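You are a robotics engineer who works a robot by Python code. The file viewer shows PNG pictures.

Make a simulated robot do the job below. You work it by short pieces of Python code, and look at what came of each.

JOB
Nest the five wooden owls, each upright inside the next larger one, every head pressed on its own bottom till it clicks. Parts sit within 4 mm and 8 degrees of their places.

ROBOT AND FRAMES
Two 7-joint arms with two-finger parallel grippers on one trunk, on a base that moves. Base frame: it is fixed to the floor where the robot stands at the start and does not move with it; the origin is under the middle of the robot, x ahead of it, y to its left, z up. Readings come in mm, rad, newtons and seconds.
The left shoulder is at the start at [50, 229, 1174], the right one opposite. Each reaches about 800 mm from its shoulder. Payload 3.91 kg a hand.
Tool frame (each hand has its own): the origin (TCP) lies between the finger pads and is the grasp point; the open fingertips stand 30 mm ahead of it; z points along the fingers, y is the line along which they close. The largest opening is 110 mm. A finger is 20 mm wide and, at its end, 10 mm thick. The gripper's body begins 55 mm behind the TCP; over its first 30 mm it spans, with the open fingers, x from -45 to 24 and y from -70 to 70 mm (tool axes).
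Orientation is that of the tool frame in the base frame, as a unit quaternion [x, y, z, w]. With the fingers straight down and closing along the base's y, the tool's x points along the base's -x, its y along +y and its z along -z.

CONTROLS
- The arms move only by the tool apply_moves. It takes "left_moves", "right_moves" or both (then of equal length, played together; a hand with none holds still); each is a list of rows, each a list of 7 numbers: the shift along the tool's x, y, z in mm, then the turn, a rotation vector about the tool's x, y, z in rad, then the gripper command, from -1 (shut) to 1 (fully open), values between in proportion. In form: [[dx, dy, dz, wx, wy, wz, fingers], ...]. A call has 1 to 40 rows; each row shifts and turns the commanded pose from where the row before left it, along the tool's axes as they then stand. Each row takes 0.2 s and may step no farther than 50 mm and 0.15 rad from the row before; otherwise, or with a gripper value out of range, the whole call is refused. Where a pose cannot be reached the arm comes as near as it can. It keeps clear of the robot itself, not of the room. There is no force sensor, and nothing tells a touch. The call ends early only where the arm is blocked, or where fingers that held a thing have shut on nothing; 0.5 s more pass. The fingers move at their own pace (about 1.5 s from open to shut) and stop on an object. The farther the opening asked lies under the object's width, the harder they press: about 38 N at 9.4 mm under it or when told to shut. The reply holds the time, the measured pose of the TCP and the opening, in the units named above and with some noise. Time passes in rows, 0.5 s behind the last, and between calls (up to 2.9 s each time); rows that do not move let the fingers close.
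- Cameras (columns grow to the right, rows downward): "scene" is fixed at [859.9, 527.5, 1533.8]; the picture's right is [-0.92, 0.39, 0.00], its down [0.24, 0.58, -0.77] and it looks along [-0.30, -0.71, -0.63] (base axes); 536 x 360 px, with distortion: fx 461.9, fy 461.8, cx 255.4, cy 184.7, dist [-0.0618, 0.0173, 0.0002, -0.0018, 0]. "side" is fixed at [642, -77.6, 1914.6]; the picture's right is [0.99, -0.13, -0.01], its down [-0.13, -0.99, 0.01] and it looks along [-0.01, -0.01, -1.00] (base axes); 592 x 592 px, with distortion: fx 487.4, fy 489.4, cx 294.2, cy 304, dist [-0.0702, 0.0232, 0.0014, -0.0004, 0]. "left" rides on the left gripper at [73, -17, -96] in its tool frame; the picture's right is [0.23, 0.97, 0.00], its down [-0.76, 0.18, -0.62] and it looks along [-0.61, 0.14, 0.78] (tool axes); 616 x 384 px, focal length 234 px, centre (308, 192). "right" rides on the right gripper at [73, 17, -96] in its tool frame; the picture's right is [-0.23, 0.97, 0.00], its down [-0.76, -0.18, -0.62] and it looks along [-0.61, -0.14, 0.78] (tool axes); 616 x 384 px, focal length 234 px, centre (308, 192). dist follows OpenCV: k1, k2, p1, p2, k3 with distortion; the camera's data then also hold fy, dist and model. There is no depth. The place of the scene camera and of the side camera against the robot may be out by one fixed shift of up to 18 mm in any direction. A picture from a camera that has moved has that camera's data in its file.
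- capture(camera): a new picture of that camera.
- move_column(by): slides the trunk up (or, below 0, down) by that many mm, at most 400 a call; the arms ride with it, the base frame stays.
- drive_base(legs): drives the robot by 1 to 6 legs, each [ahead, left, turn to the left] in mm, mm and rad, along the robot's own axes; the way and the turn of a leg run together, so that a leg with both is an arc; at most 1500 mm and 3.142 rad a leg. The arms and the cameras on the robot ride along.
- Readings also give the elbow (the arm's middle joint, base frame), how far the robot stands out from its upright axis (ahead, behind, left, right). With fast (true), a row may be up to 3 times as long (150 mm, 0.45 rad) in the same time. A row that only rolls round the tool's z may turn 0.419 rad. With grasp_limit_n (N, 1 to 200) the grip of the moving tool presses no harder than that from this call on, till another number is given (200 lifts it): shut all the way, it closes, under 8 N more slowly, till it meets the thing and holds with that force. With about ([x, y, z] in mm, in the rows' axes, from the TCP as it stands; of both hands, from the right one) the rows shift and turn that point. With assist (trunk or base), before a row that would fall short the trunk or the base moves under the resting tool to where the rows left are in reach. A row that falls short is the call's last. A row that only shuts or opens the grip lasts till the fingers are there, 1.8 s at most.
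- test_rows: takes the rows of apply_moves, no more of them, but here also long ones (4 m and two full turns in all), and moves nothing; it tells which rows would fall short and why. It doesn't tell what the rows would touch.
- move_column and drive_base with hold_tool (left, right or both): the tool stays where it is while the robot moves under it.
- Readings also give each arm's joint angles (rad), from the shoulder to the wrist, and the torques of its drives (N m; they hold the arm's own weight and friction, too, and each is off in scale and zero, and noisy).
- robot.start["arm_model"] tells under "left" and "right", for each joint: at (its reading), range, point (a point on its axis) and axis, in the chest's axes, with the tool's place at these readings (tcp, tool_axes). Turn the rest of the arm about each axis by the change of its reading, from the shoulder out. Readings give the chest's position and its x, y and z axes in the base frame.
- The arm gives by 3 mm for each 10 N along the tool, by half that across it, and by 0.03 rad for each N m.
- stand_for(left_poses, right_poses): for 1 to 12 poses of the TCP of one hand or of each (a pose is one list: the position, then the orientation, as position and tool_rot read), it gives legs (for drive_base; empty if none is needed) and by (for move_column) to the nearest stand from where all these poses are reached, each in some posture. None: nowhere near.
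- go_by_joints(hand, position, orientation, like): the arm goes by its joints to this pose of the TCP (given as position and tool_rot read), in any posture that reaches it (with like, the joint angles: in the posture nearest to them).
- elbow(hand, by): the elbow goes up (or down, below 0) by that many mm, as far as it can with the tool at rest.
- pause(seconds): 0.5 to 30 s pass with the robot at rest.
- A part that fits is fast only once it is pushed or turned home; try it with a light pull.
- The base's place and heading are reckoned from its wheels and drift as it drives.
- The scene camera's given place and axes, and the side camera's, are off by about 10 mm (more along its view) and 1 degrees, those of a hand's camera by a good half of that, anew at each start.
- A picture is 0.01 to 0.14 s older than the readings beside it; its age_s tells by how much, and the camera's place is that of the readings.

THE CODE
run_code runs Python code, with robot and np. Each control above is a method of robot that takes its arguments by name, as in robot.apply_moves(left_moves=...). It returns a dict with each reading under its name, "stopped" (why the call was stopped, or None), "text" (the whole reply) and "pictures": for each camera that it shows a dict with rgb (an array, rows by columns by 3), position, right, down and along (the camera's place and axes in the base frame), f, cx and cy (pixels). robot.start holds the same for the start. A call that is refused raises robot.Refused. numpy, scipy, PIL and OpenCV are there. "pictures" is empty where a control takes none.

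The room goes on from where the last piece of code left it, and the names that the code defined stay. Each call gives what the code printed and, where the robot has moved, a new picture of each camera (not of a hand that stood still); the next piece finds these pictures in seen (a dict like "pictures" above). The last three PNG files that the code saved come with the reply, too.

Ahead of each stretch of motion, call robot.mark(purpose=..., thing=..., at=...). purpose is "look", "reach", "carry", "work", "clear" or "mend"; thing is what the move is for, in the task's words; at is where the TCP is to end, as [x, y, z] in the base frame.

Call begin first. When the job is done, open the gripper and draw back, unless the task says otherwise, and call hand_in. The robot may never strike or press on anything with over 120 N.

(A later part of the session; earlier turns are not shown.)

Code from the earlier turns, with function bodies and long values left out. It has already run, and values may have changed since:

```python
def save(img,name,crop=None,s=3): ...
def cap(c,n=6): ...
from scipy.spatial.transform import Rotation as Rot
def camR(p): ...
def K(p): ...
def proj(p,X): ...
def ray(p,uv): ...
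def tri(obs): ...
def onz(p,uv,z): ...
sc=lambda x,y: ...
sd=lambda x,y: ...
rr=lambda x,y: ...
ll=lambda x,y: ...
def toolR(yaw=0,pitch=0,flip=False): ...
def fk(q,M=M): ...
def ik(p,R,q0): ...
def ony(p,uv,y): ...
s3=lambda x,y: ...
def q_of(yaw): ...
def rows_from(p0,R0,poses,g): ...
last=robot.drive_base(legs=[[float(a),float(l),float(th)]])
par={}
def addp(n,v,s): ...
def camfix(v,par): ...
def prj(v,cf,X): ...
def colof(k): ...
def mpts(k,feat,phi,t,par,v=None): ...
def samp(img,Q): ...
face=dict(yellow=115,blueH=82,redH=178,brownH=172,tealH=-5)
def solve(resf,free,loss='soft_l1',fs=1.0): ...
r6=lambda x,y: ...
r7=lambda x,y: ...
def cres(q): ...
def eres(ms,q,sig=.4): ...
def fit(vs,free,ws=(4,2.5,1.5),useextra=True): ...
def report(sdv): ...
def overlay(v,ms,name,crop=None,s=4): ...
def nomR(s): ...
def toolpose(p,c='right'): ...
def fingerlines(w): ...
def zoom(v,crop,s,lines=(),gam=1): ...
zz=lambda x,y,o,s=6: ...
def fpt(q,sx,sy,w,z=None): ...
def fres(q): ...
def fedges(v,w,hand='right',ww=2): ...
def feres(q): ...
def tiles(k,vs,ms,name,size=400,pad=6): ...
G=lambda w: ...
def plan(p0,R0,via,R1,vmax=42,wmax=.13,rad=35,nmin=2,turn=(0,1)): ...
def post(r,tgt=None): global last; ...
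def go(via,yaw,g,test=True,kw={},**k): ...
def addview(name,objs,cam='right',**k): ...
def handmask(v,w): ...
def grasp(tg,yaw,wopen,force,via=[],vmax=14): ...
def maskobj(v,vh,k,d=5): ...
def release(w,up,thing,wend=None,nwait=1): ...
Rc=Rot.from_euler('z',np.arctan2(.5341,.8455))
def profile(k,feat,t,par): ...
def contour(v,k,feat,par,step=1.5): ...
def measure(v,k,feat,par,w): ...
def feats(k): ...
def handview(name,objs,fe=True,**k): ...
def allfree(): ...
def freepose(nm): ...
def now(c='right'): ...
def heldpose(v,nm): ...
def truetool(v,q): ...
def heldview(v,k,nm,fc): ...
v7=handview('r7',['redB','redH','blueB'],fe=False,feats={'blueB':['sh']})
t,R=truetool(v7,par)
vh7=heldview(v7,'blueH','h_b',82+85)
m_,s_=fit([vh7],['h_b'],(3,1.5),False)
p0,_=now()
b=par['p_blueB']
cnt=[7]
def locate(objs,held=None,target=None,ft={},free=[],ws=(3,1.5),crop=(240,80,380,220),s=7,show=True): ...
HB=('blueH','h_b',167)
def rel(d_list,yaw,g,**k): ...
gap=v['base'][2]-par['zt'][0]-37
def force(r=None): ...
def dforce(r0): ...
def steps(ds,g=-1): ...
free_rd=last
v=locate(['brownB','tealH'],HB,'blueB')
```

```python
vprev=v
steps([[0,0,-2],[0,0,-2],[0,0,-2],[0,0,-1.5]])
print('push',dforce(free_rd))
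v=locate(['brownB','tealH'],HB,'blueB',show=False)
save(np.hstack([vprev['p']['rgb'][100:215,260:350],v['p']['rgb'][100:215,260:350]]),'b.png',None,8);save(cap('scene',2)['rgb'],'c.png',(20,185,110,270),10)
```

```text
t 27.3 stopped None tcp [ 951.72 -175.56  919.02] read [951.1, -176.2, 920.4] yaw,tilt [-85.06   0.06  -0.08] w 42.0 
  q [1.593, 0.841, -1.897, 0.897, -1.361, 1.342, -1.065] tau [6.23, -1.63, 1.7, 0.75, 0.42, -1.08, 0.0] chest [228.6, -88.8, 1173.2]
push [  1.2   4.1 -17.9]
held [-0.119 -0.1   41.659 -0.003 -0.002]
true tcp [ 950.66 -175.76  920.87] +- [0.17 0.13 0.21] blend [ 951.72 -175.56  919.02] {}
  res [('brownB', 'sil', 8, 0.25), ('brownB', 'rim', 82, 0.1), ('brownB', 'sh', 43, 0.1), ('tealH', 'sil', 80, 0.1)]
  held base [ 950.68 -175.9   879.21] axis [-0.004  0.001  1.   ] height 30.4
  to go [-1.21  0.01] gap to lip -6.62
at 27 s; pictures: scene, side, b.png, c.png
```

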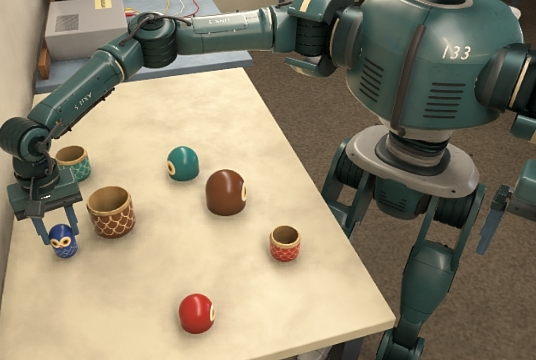

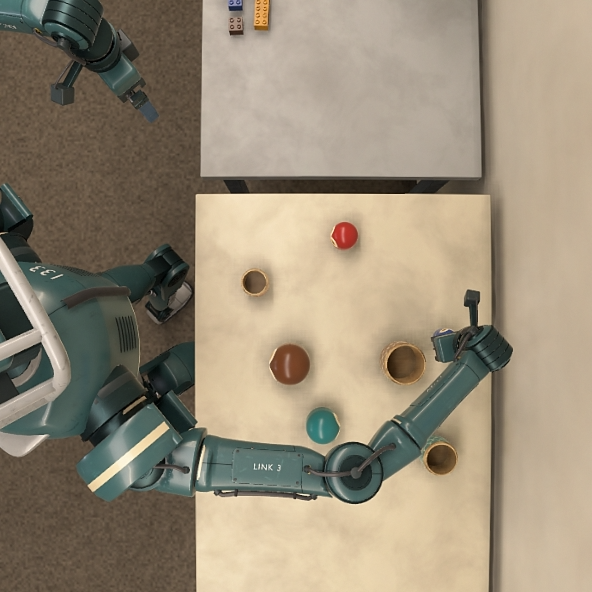

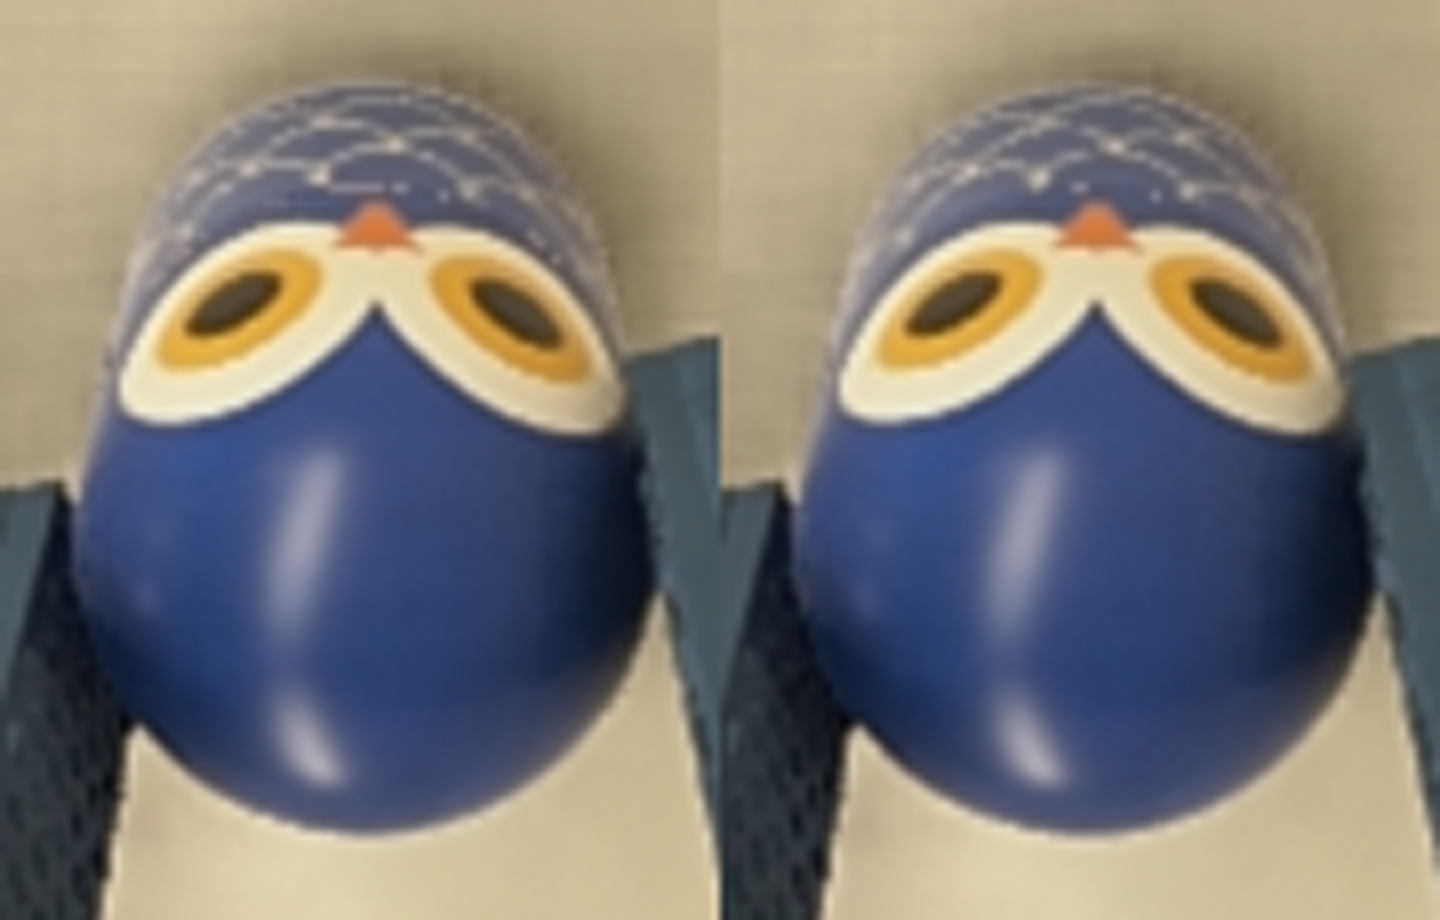

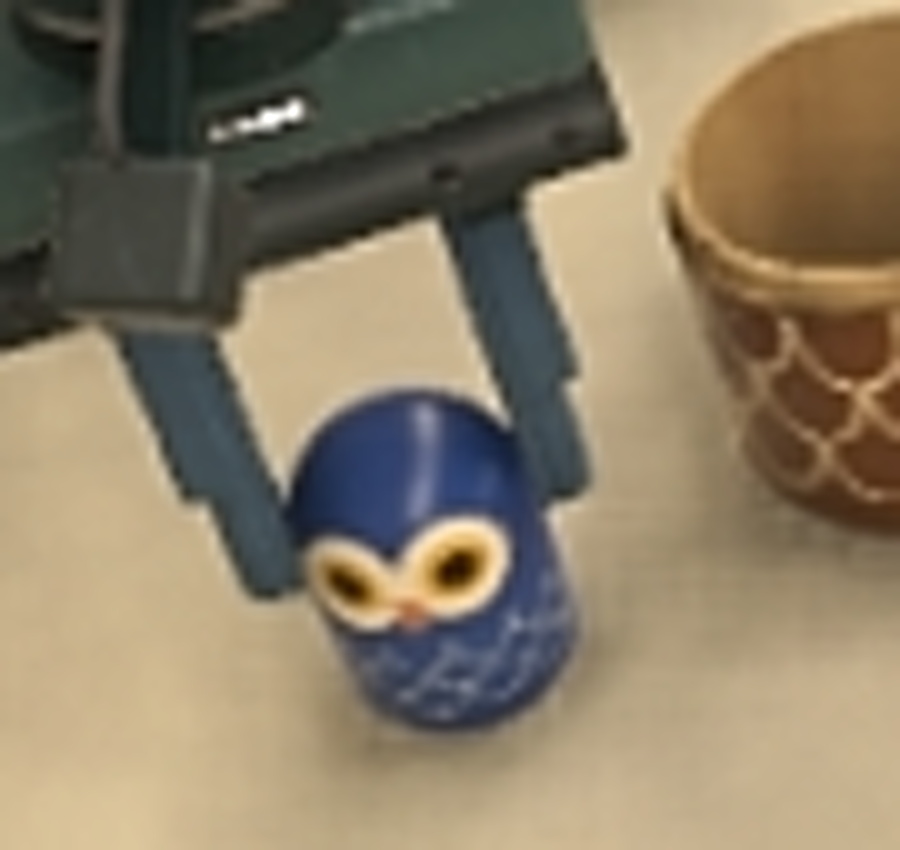

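```python
vprev=v
steps([[0,0,-2],[0,0,-2],[0,0,-2]])
print('push',dforce(free_rd))
v=locate(['brownB','tealH'],HB,'blueB',show=False)
save(np.hstack([vprev['p']['rgb'][100:215,260:350],v['p']['rgb'][100:215,260:350]]),'b.png',None,8);save(cap('scene',2)['rgb'],'c.png',(20,185,110,270),10)
```

```text
t 28.2 stopped None tcp [ 951.82 -175.27  916.33] read [951.2, -176.0, 917.8] yaw,tilt [-84.97  -0.31   0.21] w 42.0 
  q [1.587, 0.843, -1.895, 0.899, -1.361, 1.332, -1.065] tau [2.49, -1.47, 0.42, 0.28, 0.34, -0.65, -0.07] chest [228.3, -88.5, 1173.1]
push [  2.    3.5 -24.9]
held [-2.149 -0.786 41.228  0.002  0.001]
true tcp [ 950.8  -175.01  918.53] +- [0.18 0.13 0.21] blend [ 951.82 -175.27  916.33] {}
  res [('brownB', 'sil', 6, 0.25), ('brownB', 'rim', 81, 0.08), ('brownB', 'sh', 42, 0.12), ('tealH', 'sil', 78, 0.1)]
  held base [ 950.37 -177.06  877.29] axis [-0.003 -0.004  1.   ] height 28.48
  to go [-0.9   1.17] gap to lip -8.53
at 28 s; pictures: scene, side, b.png, c.png
```

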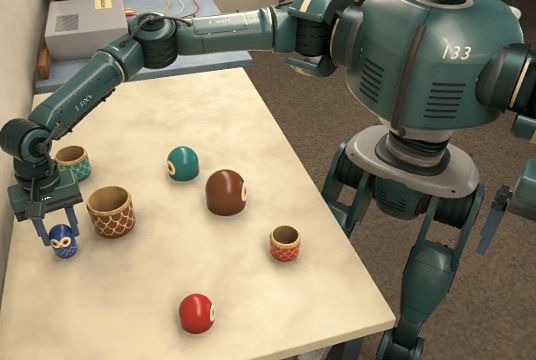

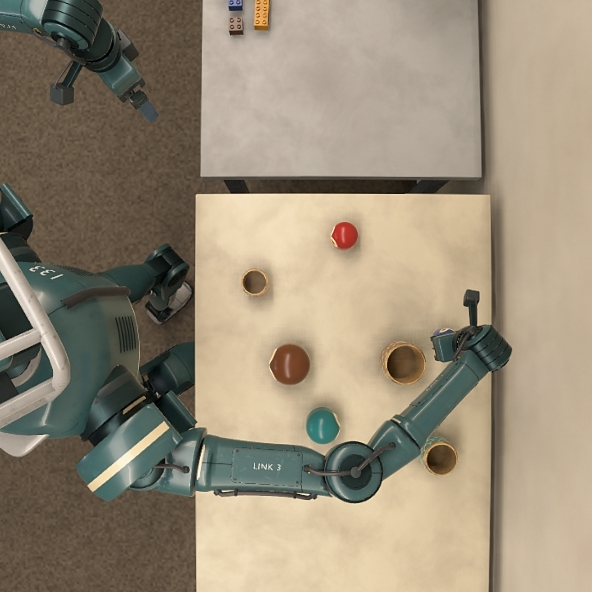

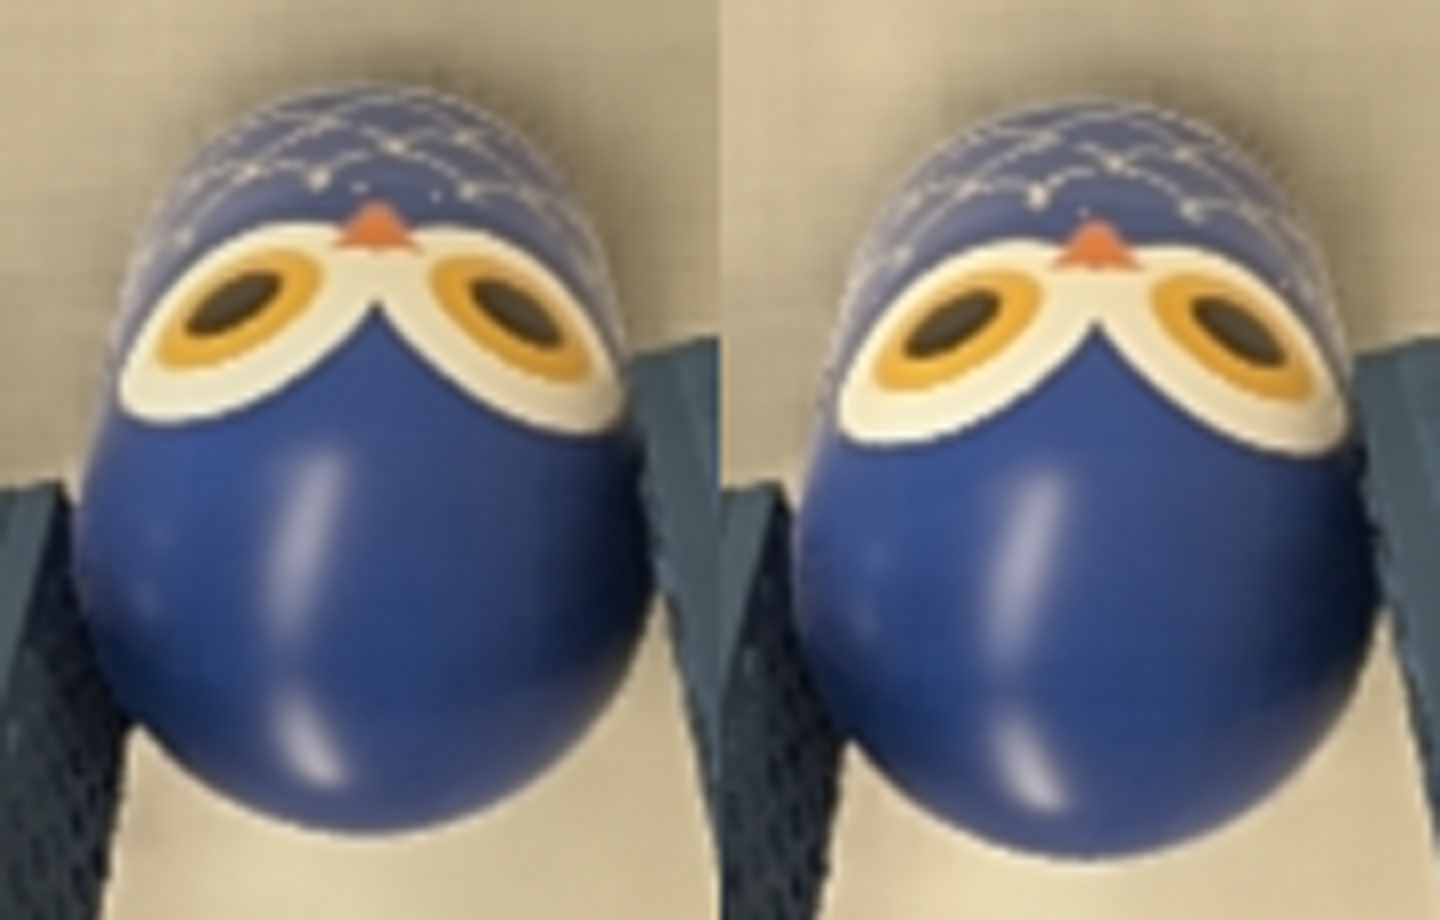

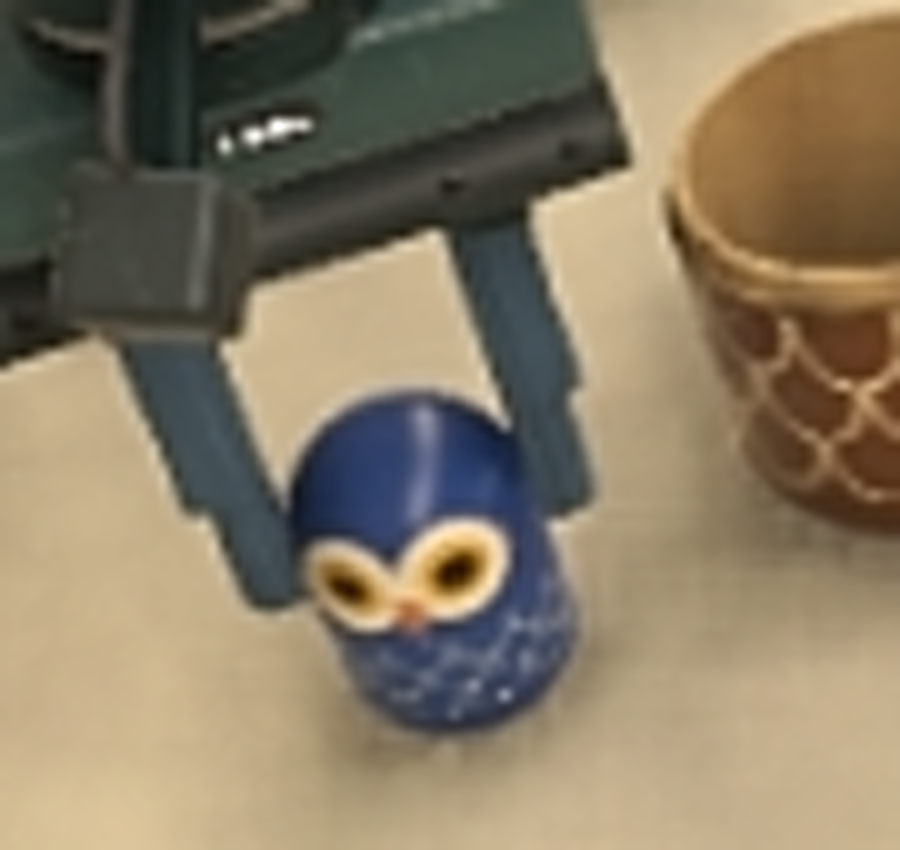

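```python
vpress=v
robot.mark(purpose='work',thing='light pull on the blue head',at=[950.5,-175.5,935])
steps([[0,0,4],[0,0,6],[0,0,6],[0,0,6],[0,0,5],[0,0,3]])
print('push',dforce(free_rd))
addp('h_b',[-.8,0,39.5,0,0],[3,3,.6,.01,.01])
v=locate(['brownB','tealH'],HB,'blueB',show=False)
save(np.hstack([vpress['p']['rgb'][100:215,260:350],v['p']['rgb'][100:215,260:350]]),'b.png',None,8);save(cap('scene',2)['rgb'],'c.png',(20,185,110,270),10)
```

```text
t 29.7 stopped None tcp [ 950.39 -175.35  935.15] read [950.5, -175.2, 934.7] yaw,tilt [-84.9    0.24  -0.01] w 42.2 
  q [1.627, 0.855, -1.89, 0.922, -1.37, 1.377, -1.054] tau [15.54, -0.71, 4.82, -1.61, 0.08, -0.02, -0.06] chest [231.2, -88.3, 1174.4]
push [-0.1  1.   1.3]
held [-0.865 -0.338 39.375  0.     0.   ]
true tcp [ 950.42 -175.1   934.67] +- [0.14 0.11 0.16] blend [ 950.39 -175.35  935.15] {}
  res [('brownB', 'sil', 13, 0.16), ('brownB', 'rim', 97, 0.11), ('brownB', 'sh', 43, 0.16), ('tealH', 'sil', 104, 0.08)]
  held base [ 950.   -175.97  895.29] axis [ 0.004 -0.001  1.   ] height 46.48
  to go [-0.53  0.08] gap to lip 9.47
at 30 s; pictures: scene, right, side, b.png, c.png
```

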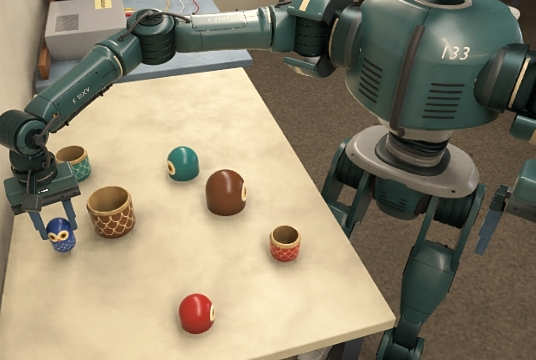

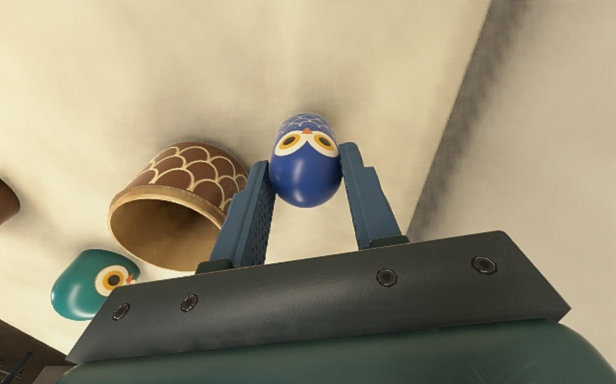

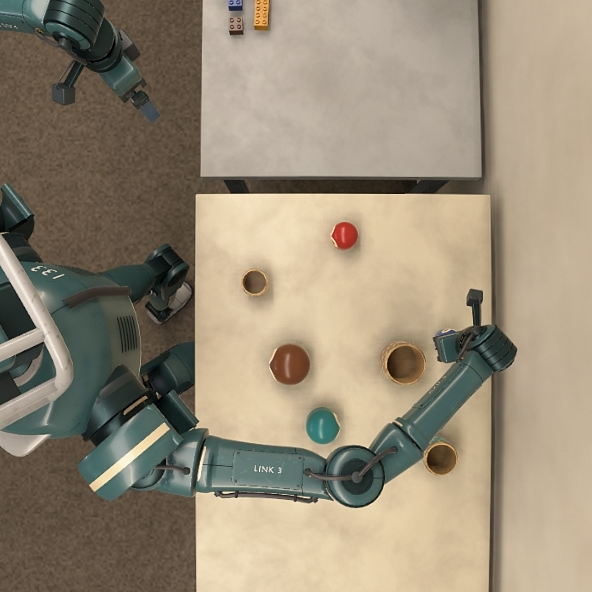

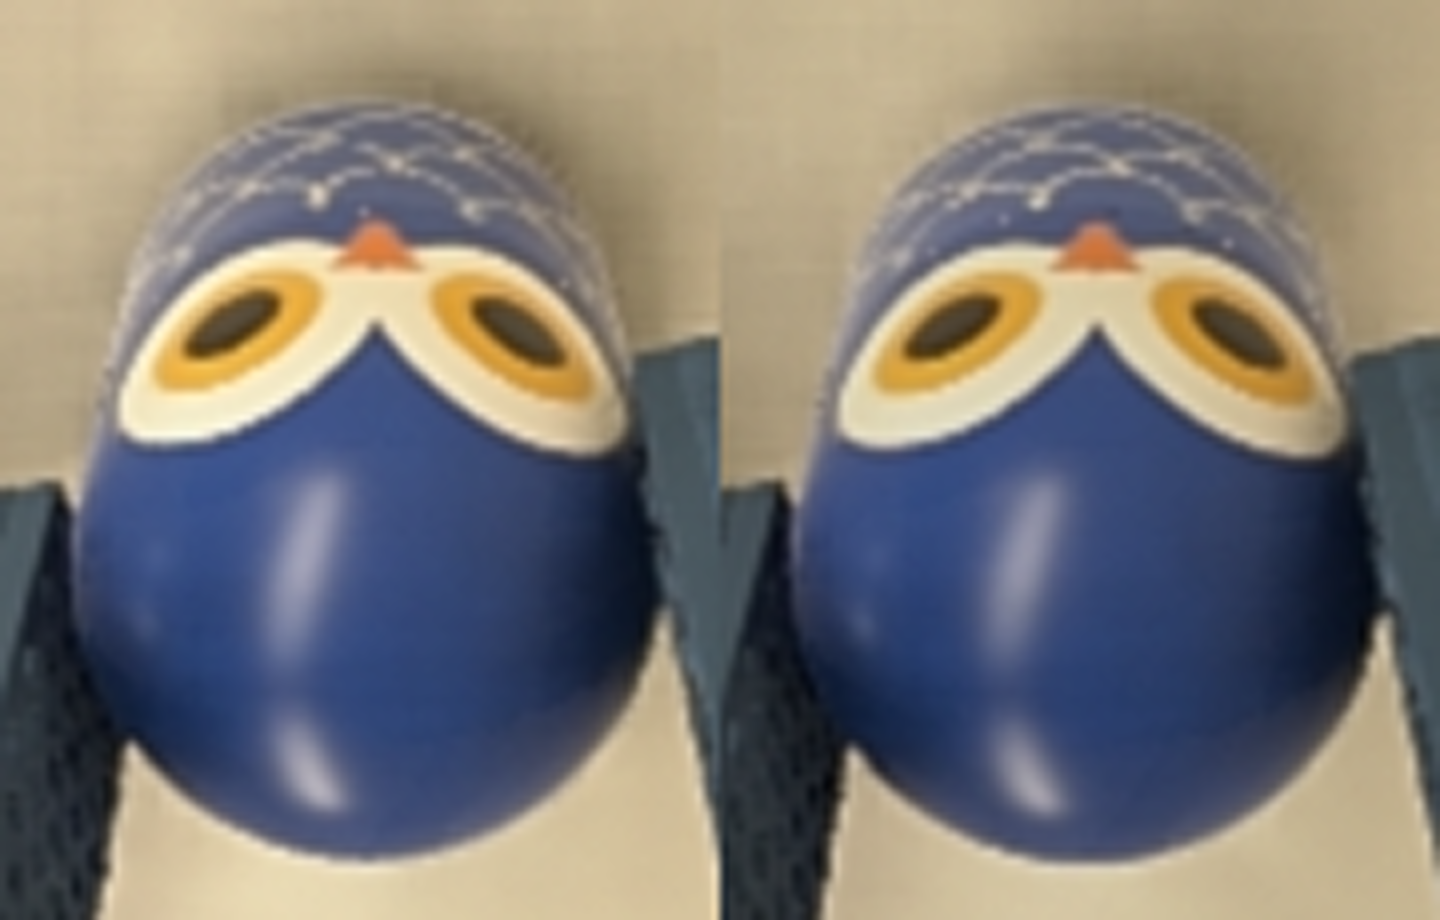

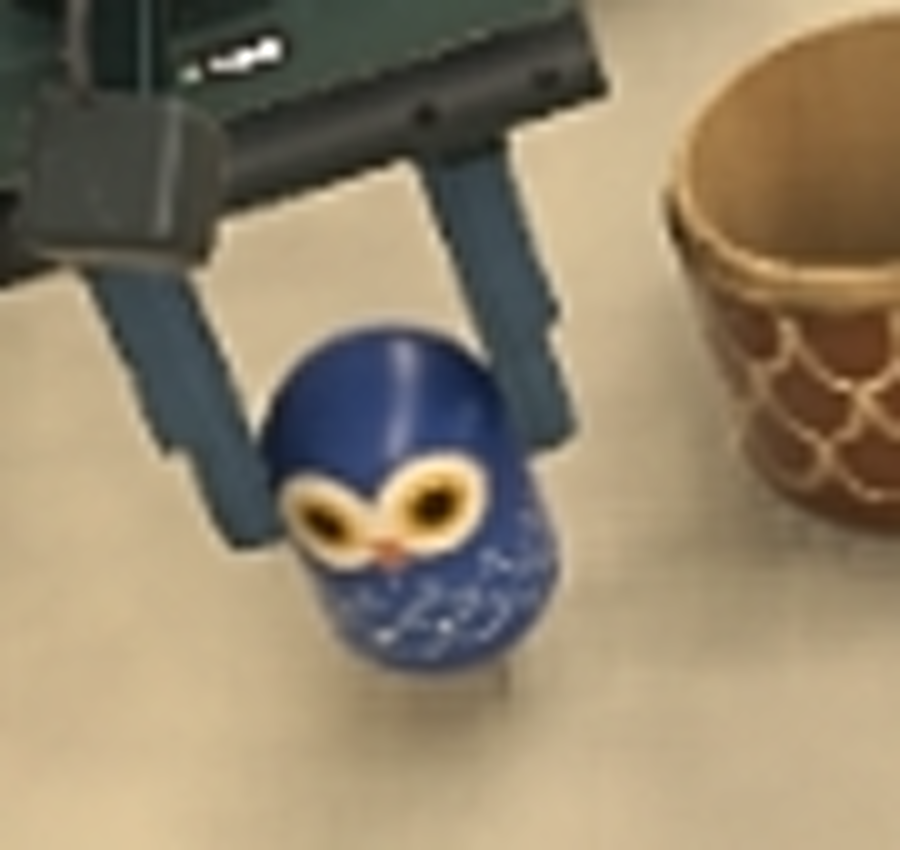

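```python
p0,_=now();b=par['p_redB']+np.array([-.5,.8])
robot.mark(purpose='carry',thing='blue owl into the red bottom',at=[float(b[0]),float(b[1]),929])
go([[p0[0],p0[1],1005],[b[0],b[1],1008],[b[0],b[1],978]],-55,-1,vmax=42,rad=35)
HB=('blueH','h_b',167)
v=locate(['redB','brownH','tealH','redH'],HB,'redB',{'redB':['sh','rim']},crop=(240,60,380,220),s=6)
save(cap('scene',2)['rgb'],'c.png',(240,170,340,275),9)
```

```text
t 33.5 stopped None tcp [567.23  -5.05 974.7 ] read [567.2, -4.1, 975.1] yaw,tilt [-55.12  -0.08   0.01] w 42.2 err [ 0.33 -1.1  -3.3 ]
  q [1.822, 0.646, -1.868, 2.232, -1.499, 1.339, -0.066] tau [11.21, 0.48, 5.26, -0.28, -0.05, -0.13, -0.02] chest [231.2, -88.3, 1174.2]
held [-0.909 -0.375 39.461  0.    -0.   ]
true tcp [567.58  -3.93 975.53] +- [0.18 0.13 0.22] blend [567.23  -5.05 974.7 ] {}
  res [('redB', 'sh', 16, 0.18), ('redB', 'rim', 57, 0.11), ('brownH', 'sil', 32, 0.2), ('redH', 'sil', 128, 0.17)]
  held base [567.86  -4.97 936.07] axis [-0.002  0.002  1.   ] height 87.25
  to go [-0.46  0.22] gap to lip 39.09
at 34 s; pictures: scene, right, side, a.png, c.png
```

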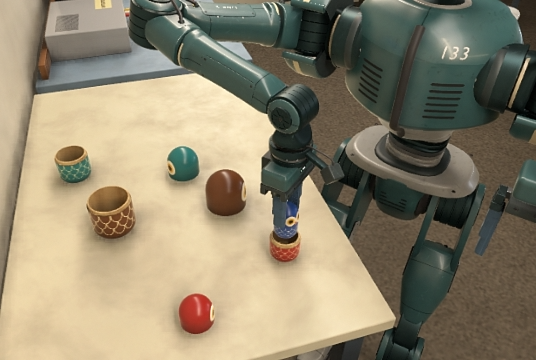

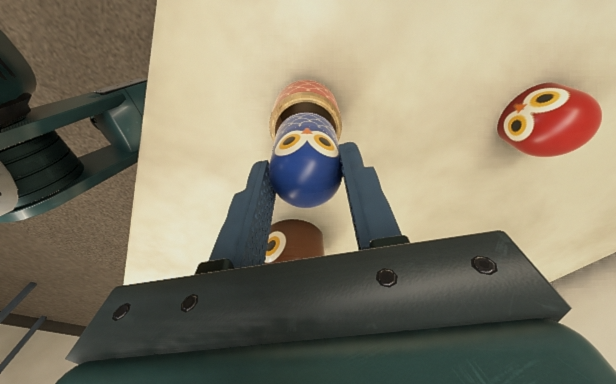

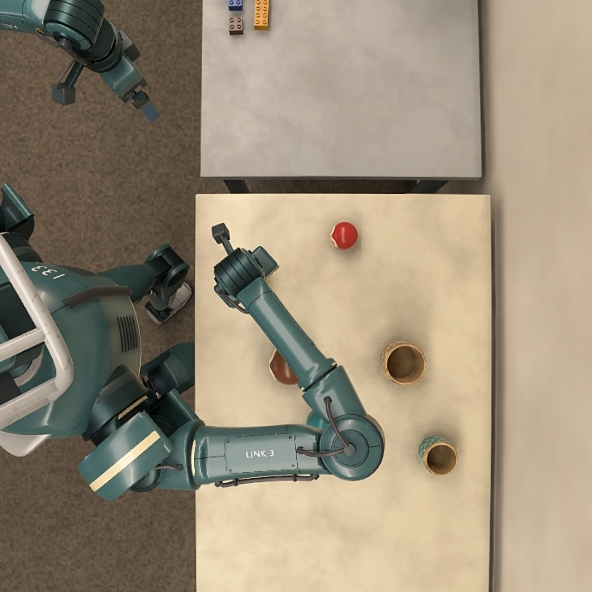

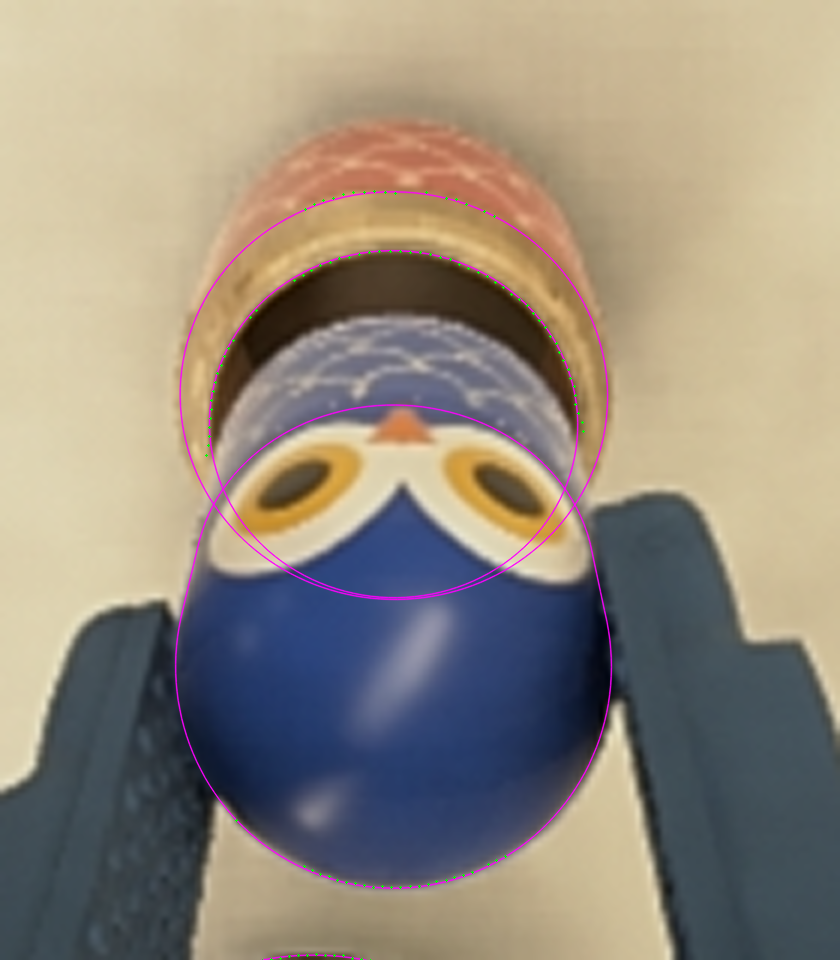

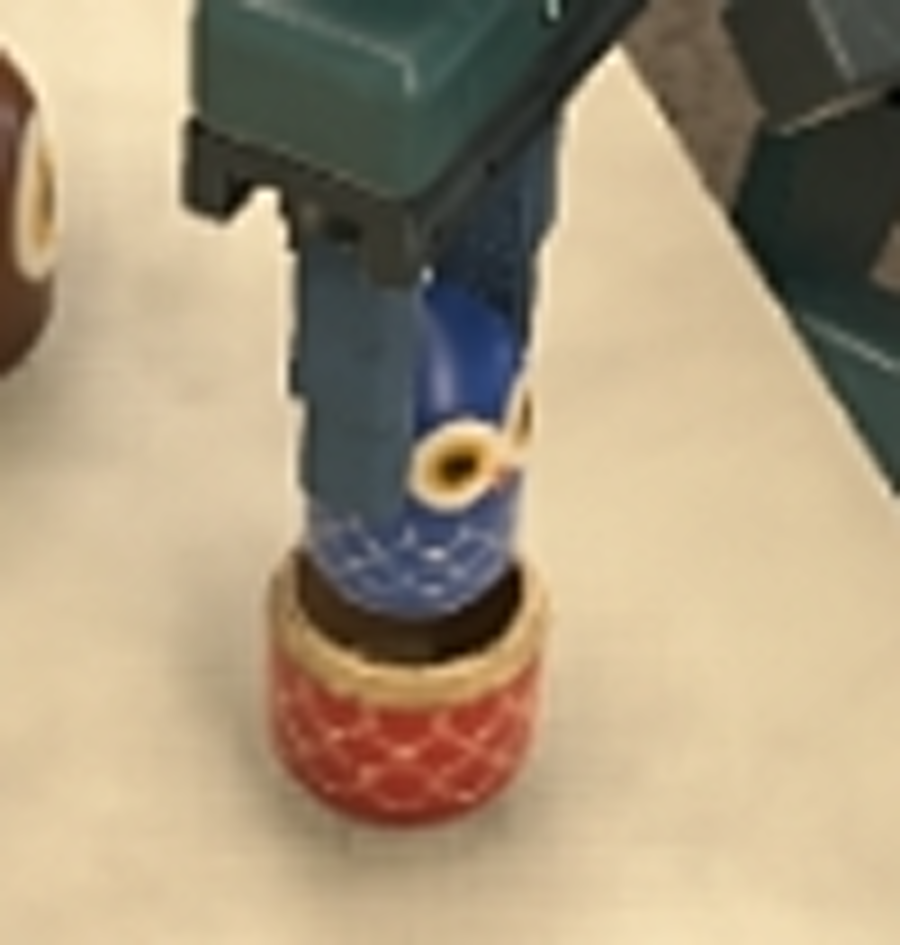

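```python
rel([[-.6,0,-6],[-.6,0,-48]],-55.12,-1,vmax=9,rad=3)
v=locate(['redB','brownH','redH'],HB,'redB',{'redB':['sh']},crop=(240,70,380,220),s=6)
save(cap('scene',2)['rgb'],'c.png',(240,170,340,275),9)
```

```text
t 35.4 stopped None tcp [566.75  -3.83 928.69] read [567.1, -3.6, 928.8] yaw,tilt [-55.16  -0.22  -0.1 ] w 42.2 err [0.13 1.22 1.98]
  q [1.745, 0.614, -1.957, 2.21, -1.625, 1.26, -0.037] tau [9.88, -0.3, 4.48, -0.28, -0.1, -0.26, -0.11] chest [231.3, -90.1, 1173.2]
held [-0.941 -0.403 39.47   0.     0.   ]
true tcp [567.36  -2.91 928.5 ] +- [0.21 0.13 0.26] blend [566.75  -3.83 928.69] {}
  res [('redB', 'sh', 24, 0.15), ('brownH', 'sil', 27, 0.2), ('redH', 'sil', 63, 0.11)]
  held base [567.72  -3.96 889.03] axis [-0.004  0.001  1.   ] height 40.21
  to go [-0.32 -0.79] gap to lip -7.95
at 35 s; pictures: scene, right, side, a.png, c.png
```

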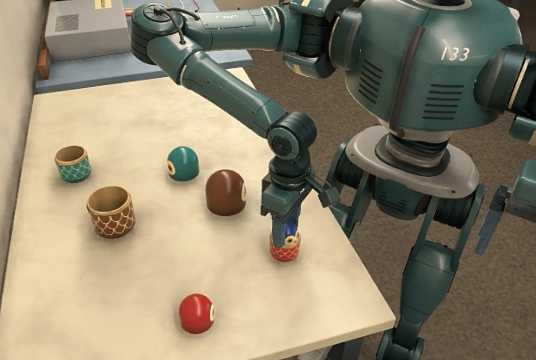

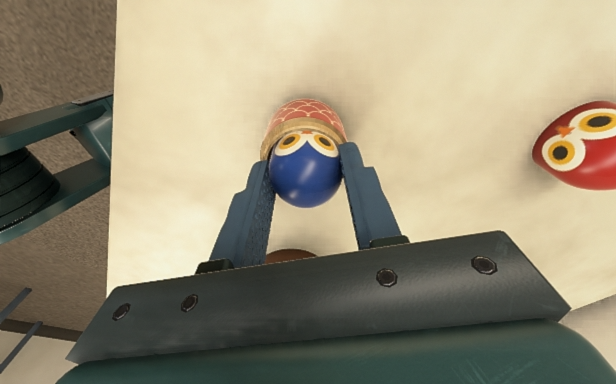

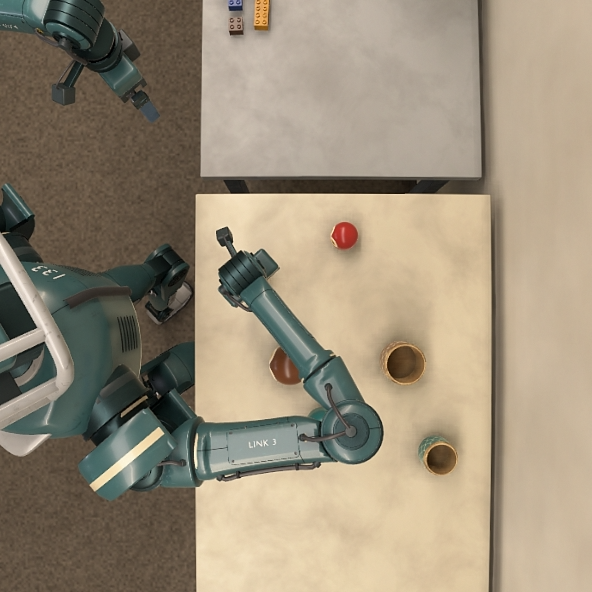

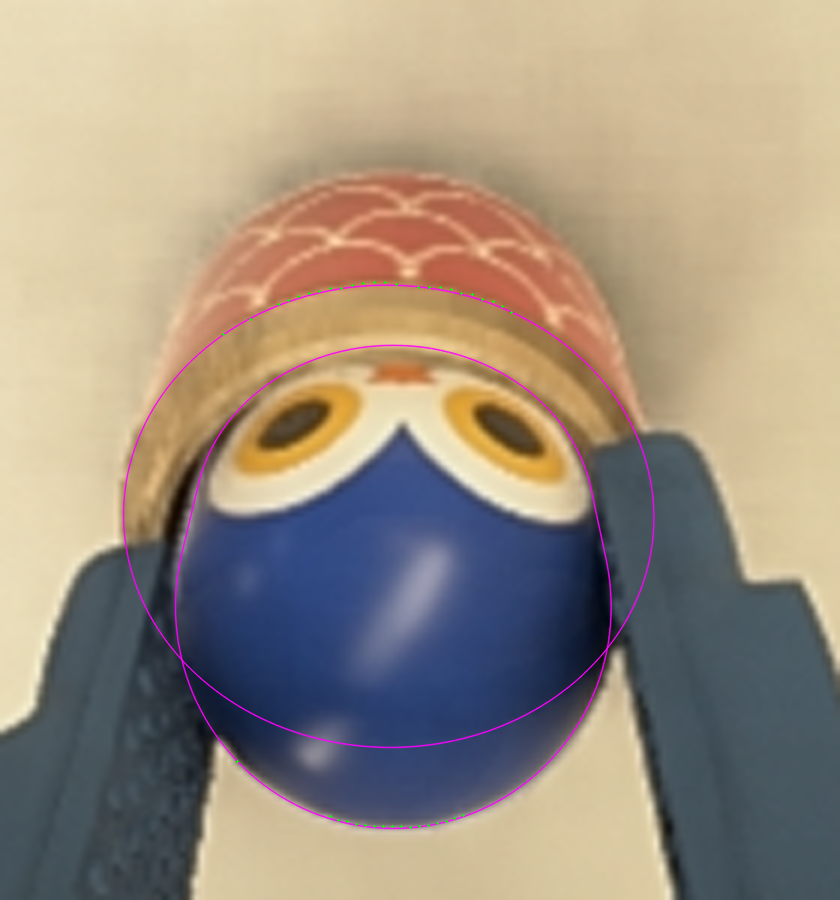

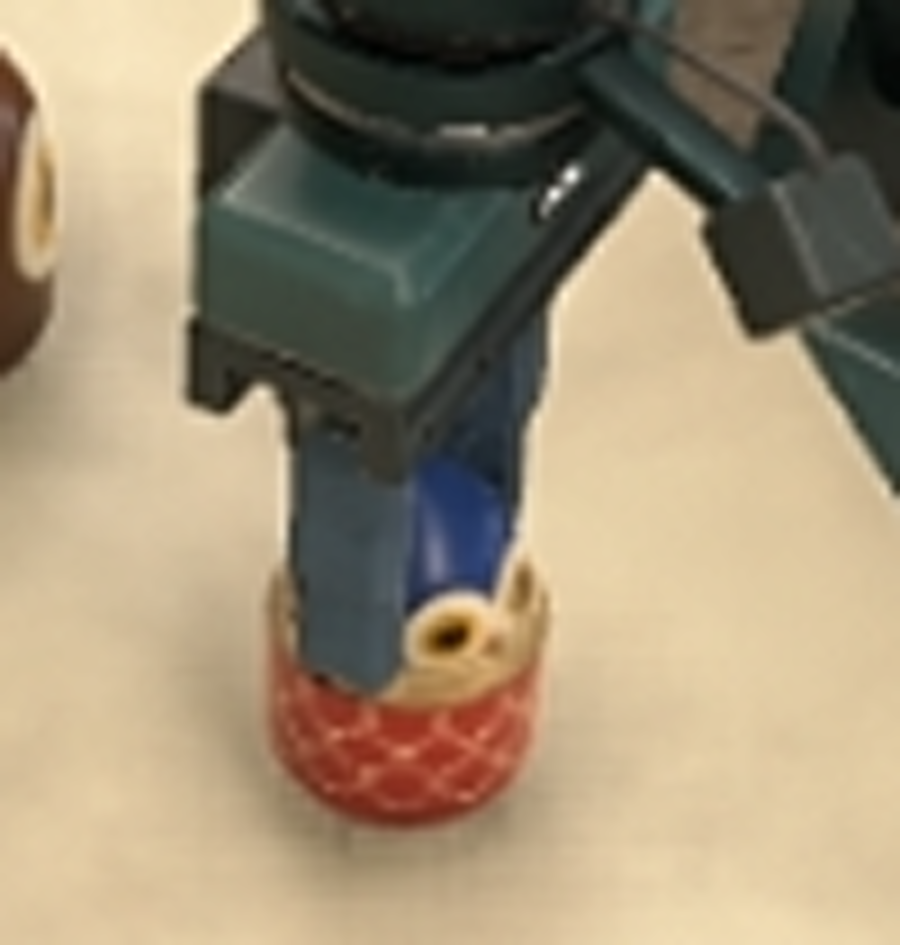

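```python
def release(w,up,thing,first=1.0):
    p0,R0=now();tg=p0+[0,0,up]
    robot.mark(purpose='clear',thing=thing,at=[float(x) for x in tg])
    p1=p0+[0,0,first];ps=plan(p1,R0,[tg],R0,vmax=25)
    rows=[[0,0,-first,0,0,0,G(w)],[0,0,0,0,0,0,G(w)],[0,0,0,0,0,0,G(w)],[0,0,0,0,0,0,G(w)]]+rows_from(p1,R0,ps,G(w))
    post(robot.apply_moves(right_moves=rows),tg)
release(56,40,'blue owl')
v=locate(['redB','brownH','redH'],None,None,{'redB':['sh']},crop=(240,60,380,210),s=6);vredB=v
h=par['p_redH'];p0,_=now()
robot.mark(purpose='reach',thing='red head',at=[float(h[0]),float(h[1]),896])
go([[h[0],h[1],978],[h[0],h[1],943]],-15,G(78),vmax=42,rad=45)
v=locate(['redH','brownB'],show=False);overlay(v,v['ms'],'b.png',None,2)
```

```text
t 37.3 stopped None tcp [567.71  -4.58 969.93] read [567.3, -4.5, 969.2] yaw,tilt [-55.07  -0.09   0.11] w 55.5 err [ 0.96 -0.75  1.24]
  q [1.822, 0.642, -1.881, 2.231, -1.508, 1.326, -0.066] tau [10.78, -0.52, 4.94, -0.94, 0.0, -0.13, -0.02] chest [231.4, -90.0, 1173.0]
true tcp [568.87  -3.83 970.11] +- [0.25 0.19 0.24] blend [567.71  -4.58 969.93] {}
  res [('redB', 'sh', 17, 0.27), ('brownH', 'sil', 35, 0.28), ('redH', 'sil', 124, 0.13)]
t 39.3 stopped None tcp [766.5   70.39 942.11] read [766.1, 70.6, 942.0] yaw,tilt [-14.88  -0.06  -0.35] w 77.9 err [-1.79  0.48 -0.89]
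  q [1.656, 0.497, -1.843, 1.375, -1.45, 1.367, -1.461] tau [16.47, 0.58, 5.67, -0.63, -0.04, -0.15, 0.0] chest [230.6, -88.6, 1174.3]
true tcp [766.38  70.55 944.23] +- [0.25 0.18 0.29] blend [766.5   70.39 942.11] {}
  res [('redH', 'sil', 82, 0.06), ('brownB', 'sil', 5, 0.22)]
at 39 s; pictures: scene, right, side, a.png, b.png
```

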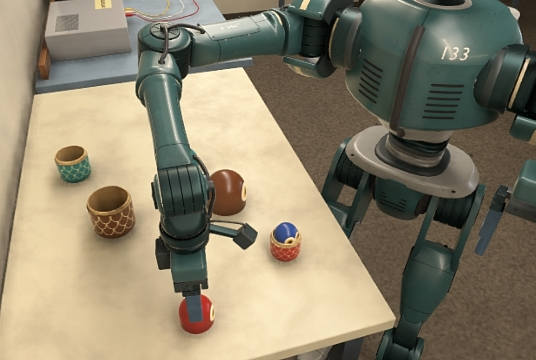

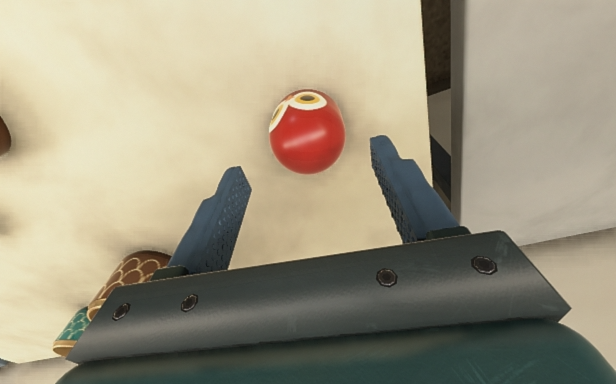

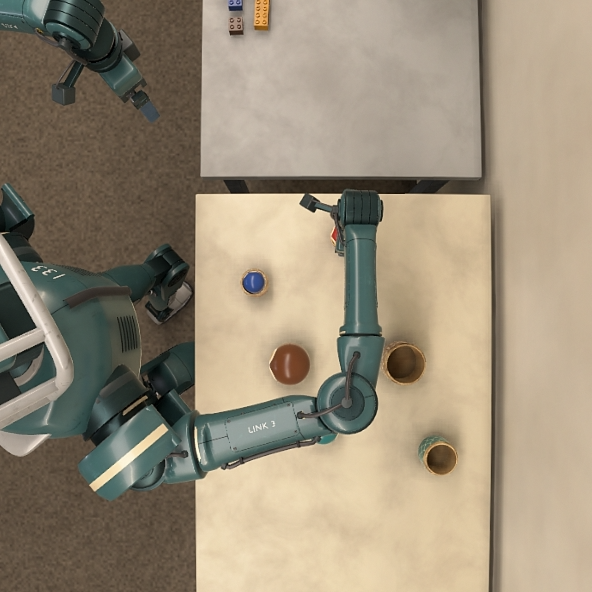

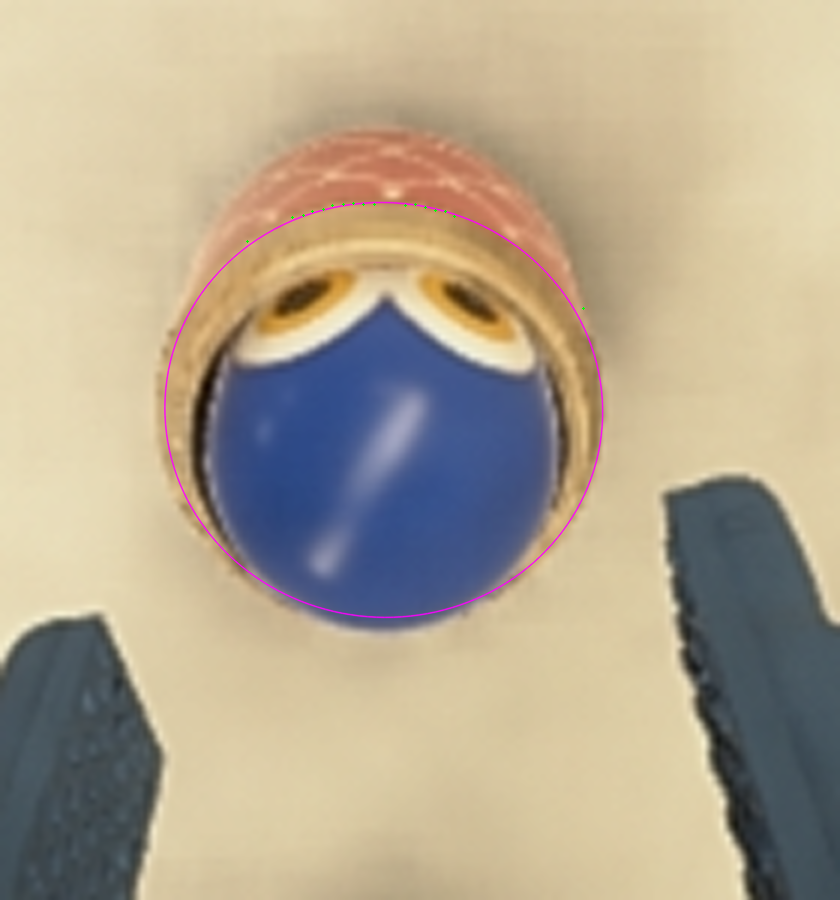

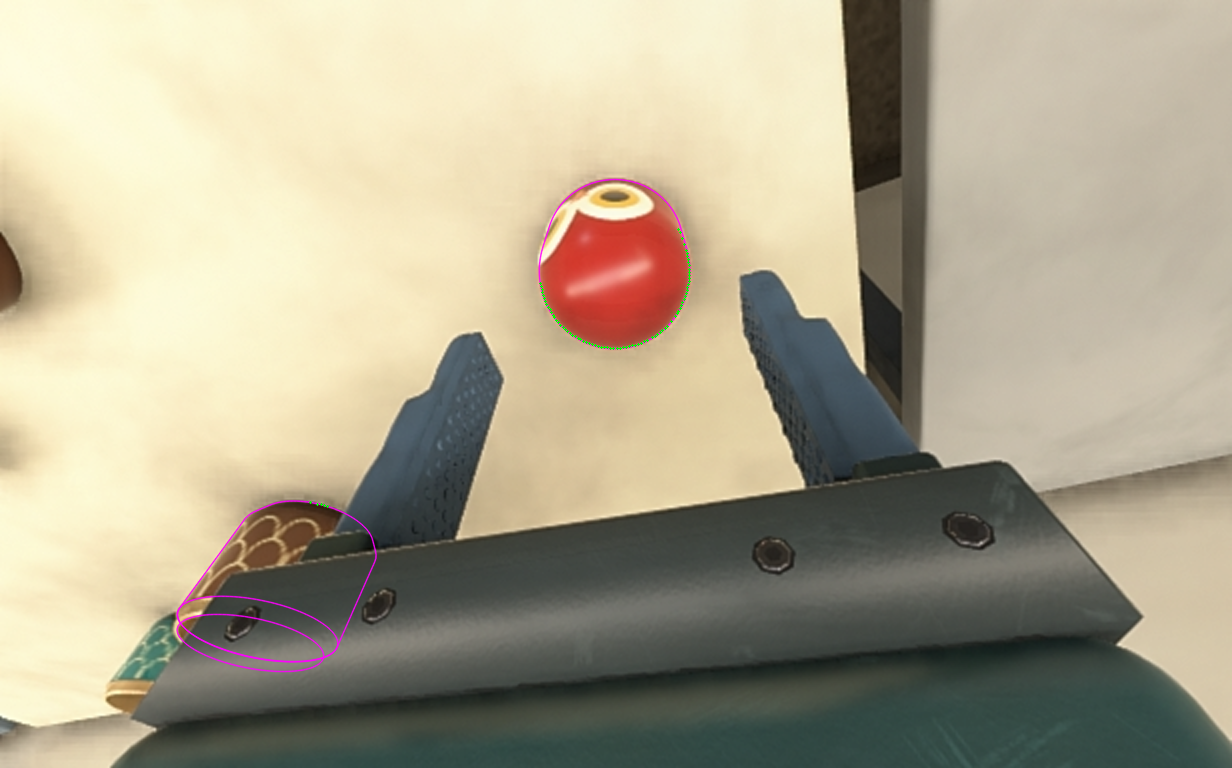

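```python
face['redH']=185
grasp([768.0,69.6,893.3],-10,78,200)
v=locate(['brownB'],show=False)
addp('h_r',[0,0,now()[0][2]-par['zt'][0],0,0],[3,3,.7,.01,.01]);HR=('redH','h_r',195)
vh=heldview(v,*HR);vh['feats']={'redH':['sil']};m_,s_=fit([vh],['h_r'],(4,2,1.5),False);print(par['h_r'],s_);overlay(vh,m_,'a.png',(240,90,380,230),6)
```

```text
t 41.7 stopped None tcp [768.2   68.4  891.47] read [767.6, 67.3, 890.9] yaw,tilt [-10.    -0.25   0.11] w 56.3 err [ 0.2  -1.2  -1.83]
  q [1.583, 0.482, -1.895, 1.347, -1.491, 1.26, -1.552] tau [16.21, -0.03, 5.59, -0.59, 0.03, -0.08, -0.05] chest [230.7, -88.8, 1174.2]
true tcp [768.05  68.63 891.14] +- [0.37 0.49 0.32] blend [768.2   68.4  891.47] {}
  res [('brownB', 'sil', 4, 0.06), ('brownB', 'rim', 49, 0.1), ('brownB', 'sh', 21, 0.63)]
Traceback (most recent call last):
  File "code11", line 99, in solve
    r=least_squares(f,(np.concatenate([par[n] for n in free])-m)/sc_,max_nfev=12,x_scale='jac')
  File "code11", line 97, in f
    r=resf(un(x)); r=np.sign(r)*np.sqrt(fs*fs*np.log1p((r/fs)**2)) if loss=='cauchy' else r
  File "code11", line 130, in <lambda>
    sdv=solve(lambda q:np.concatenate([eres(ms,q)]+([e(q) for e in extra] if useextra else [])),free,'cauchy',max(1,w/1.5))
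                                       ~~~~^^^^^^
  File "code11", line 125, in eres
    return np.concatenate(o)
           ~~~~~~~~~~~~~~^^^
ValueError: need at least one array to concatenate
at 42 s; pictures: scene, right, side
```

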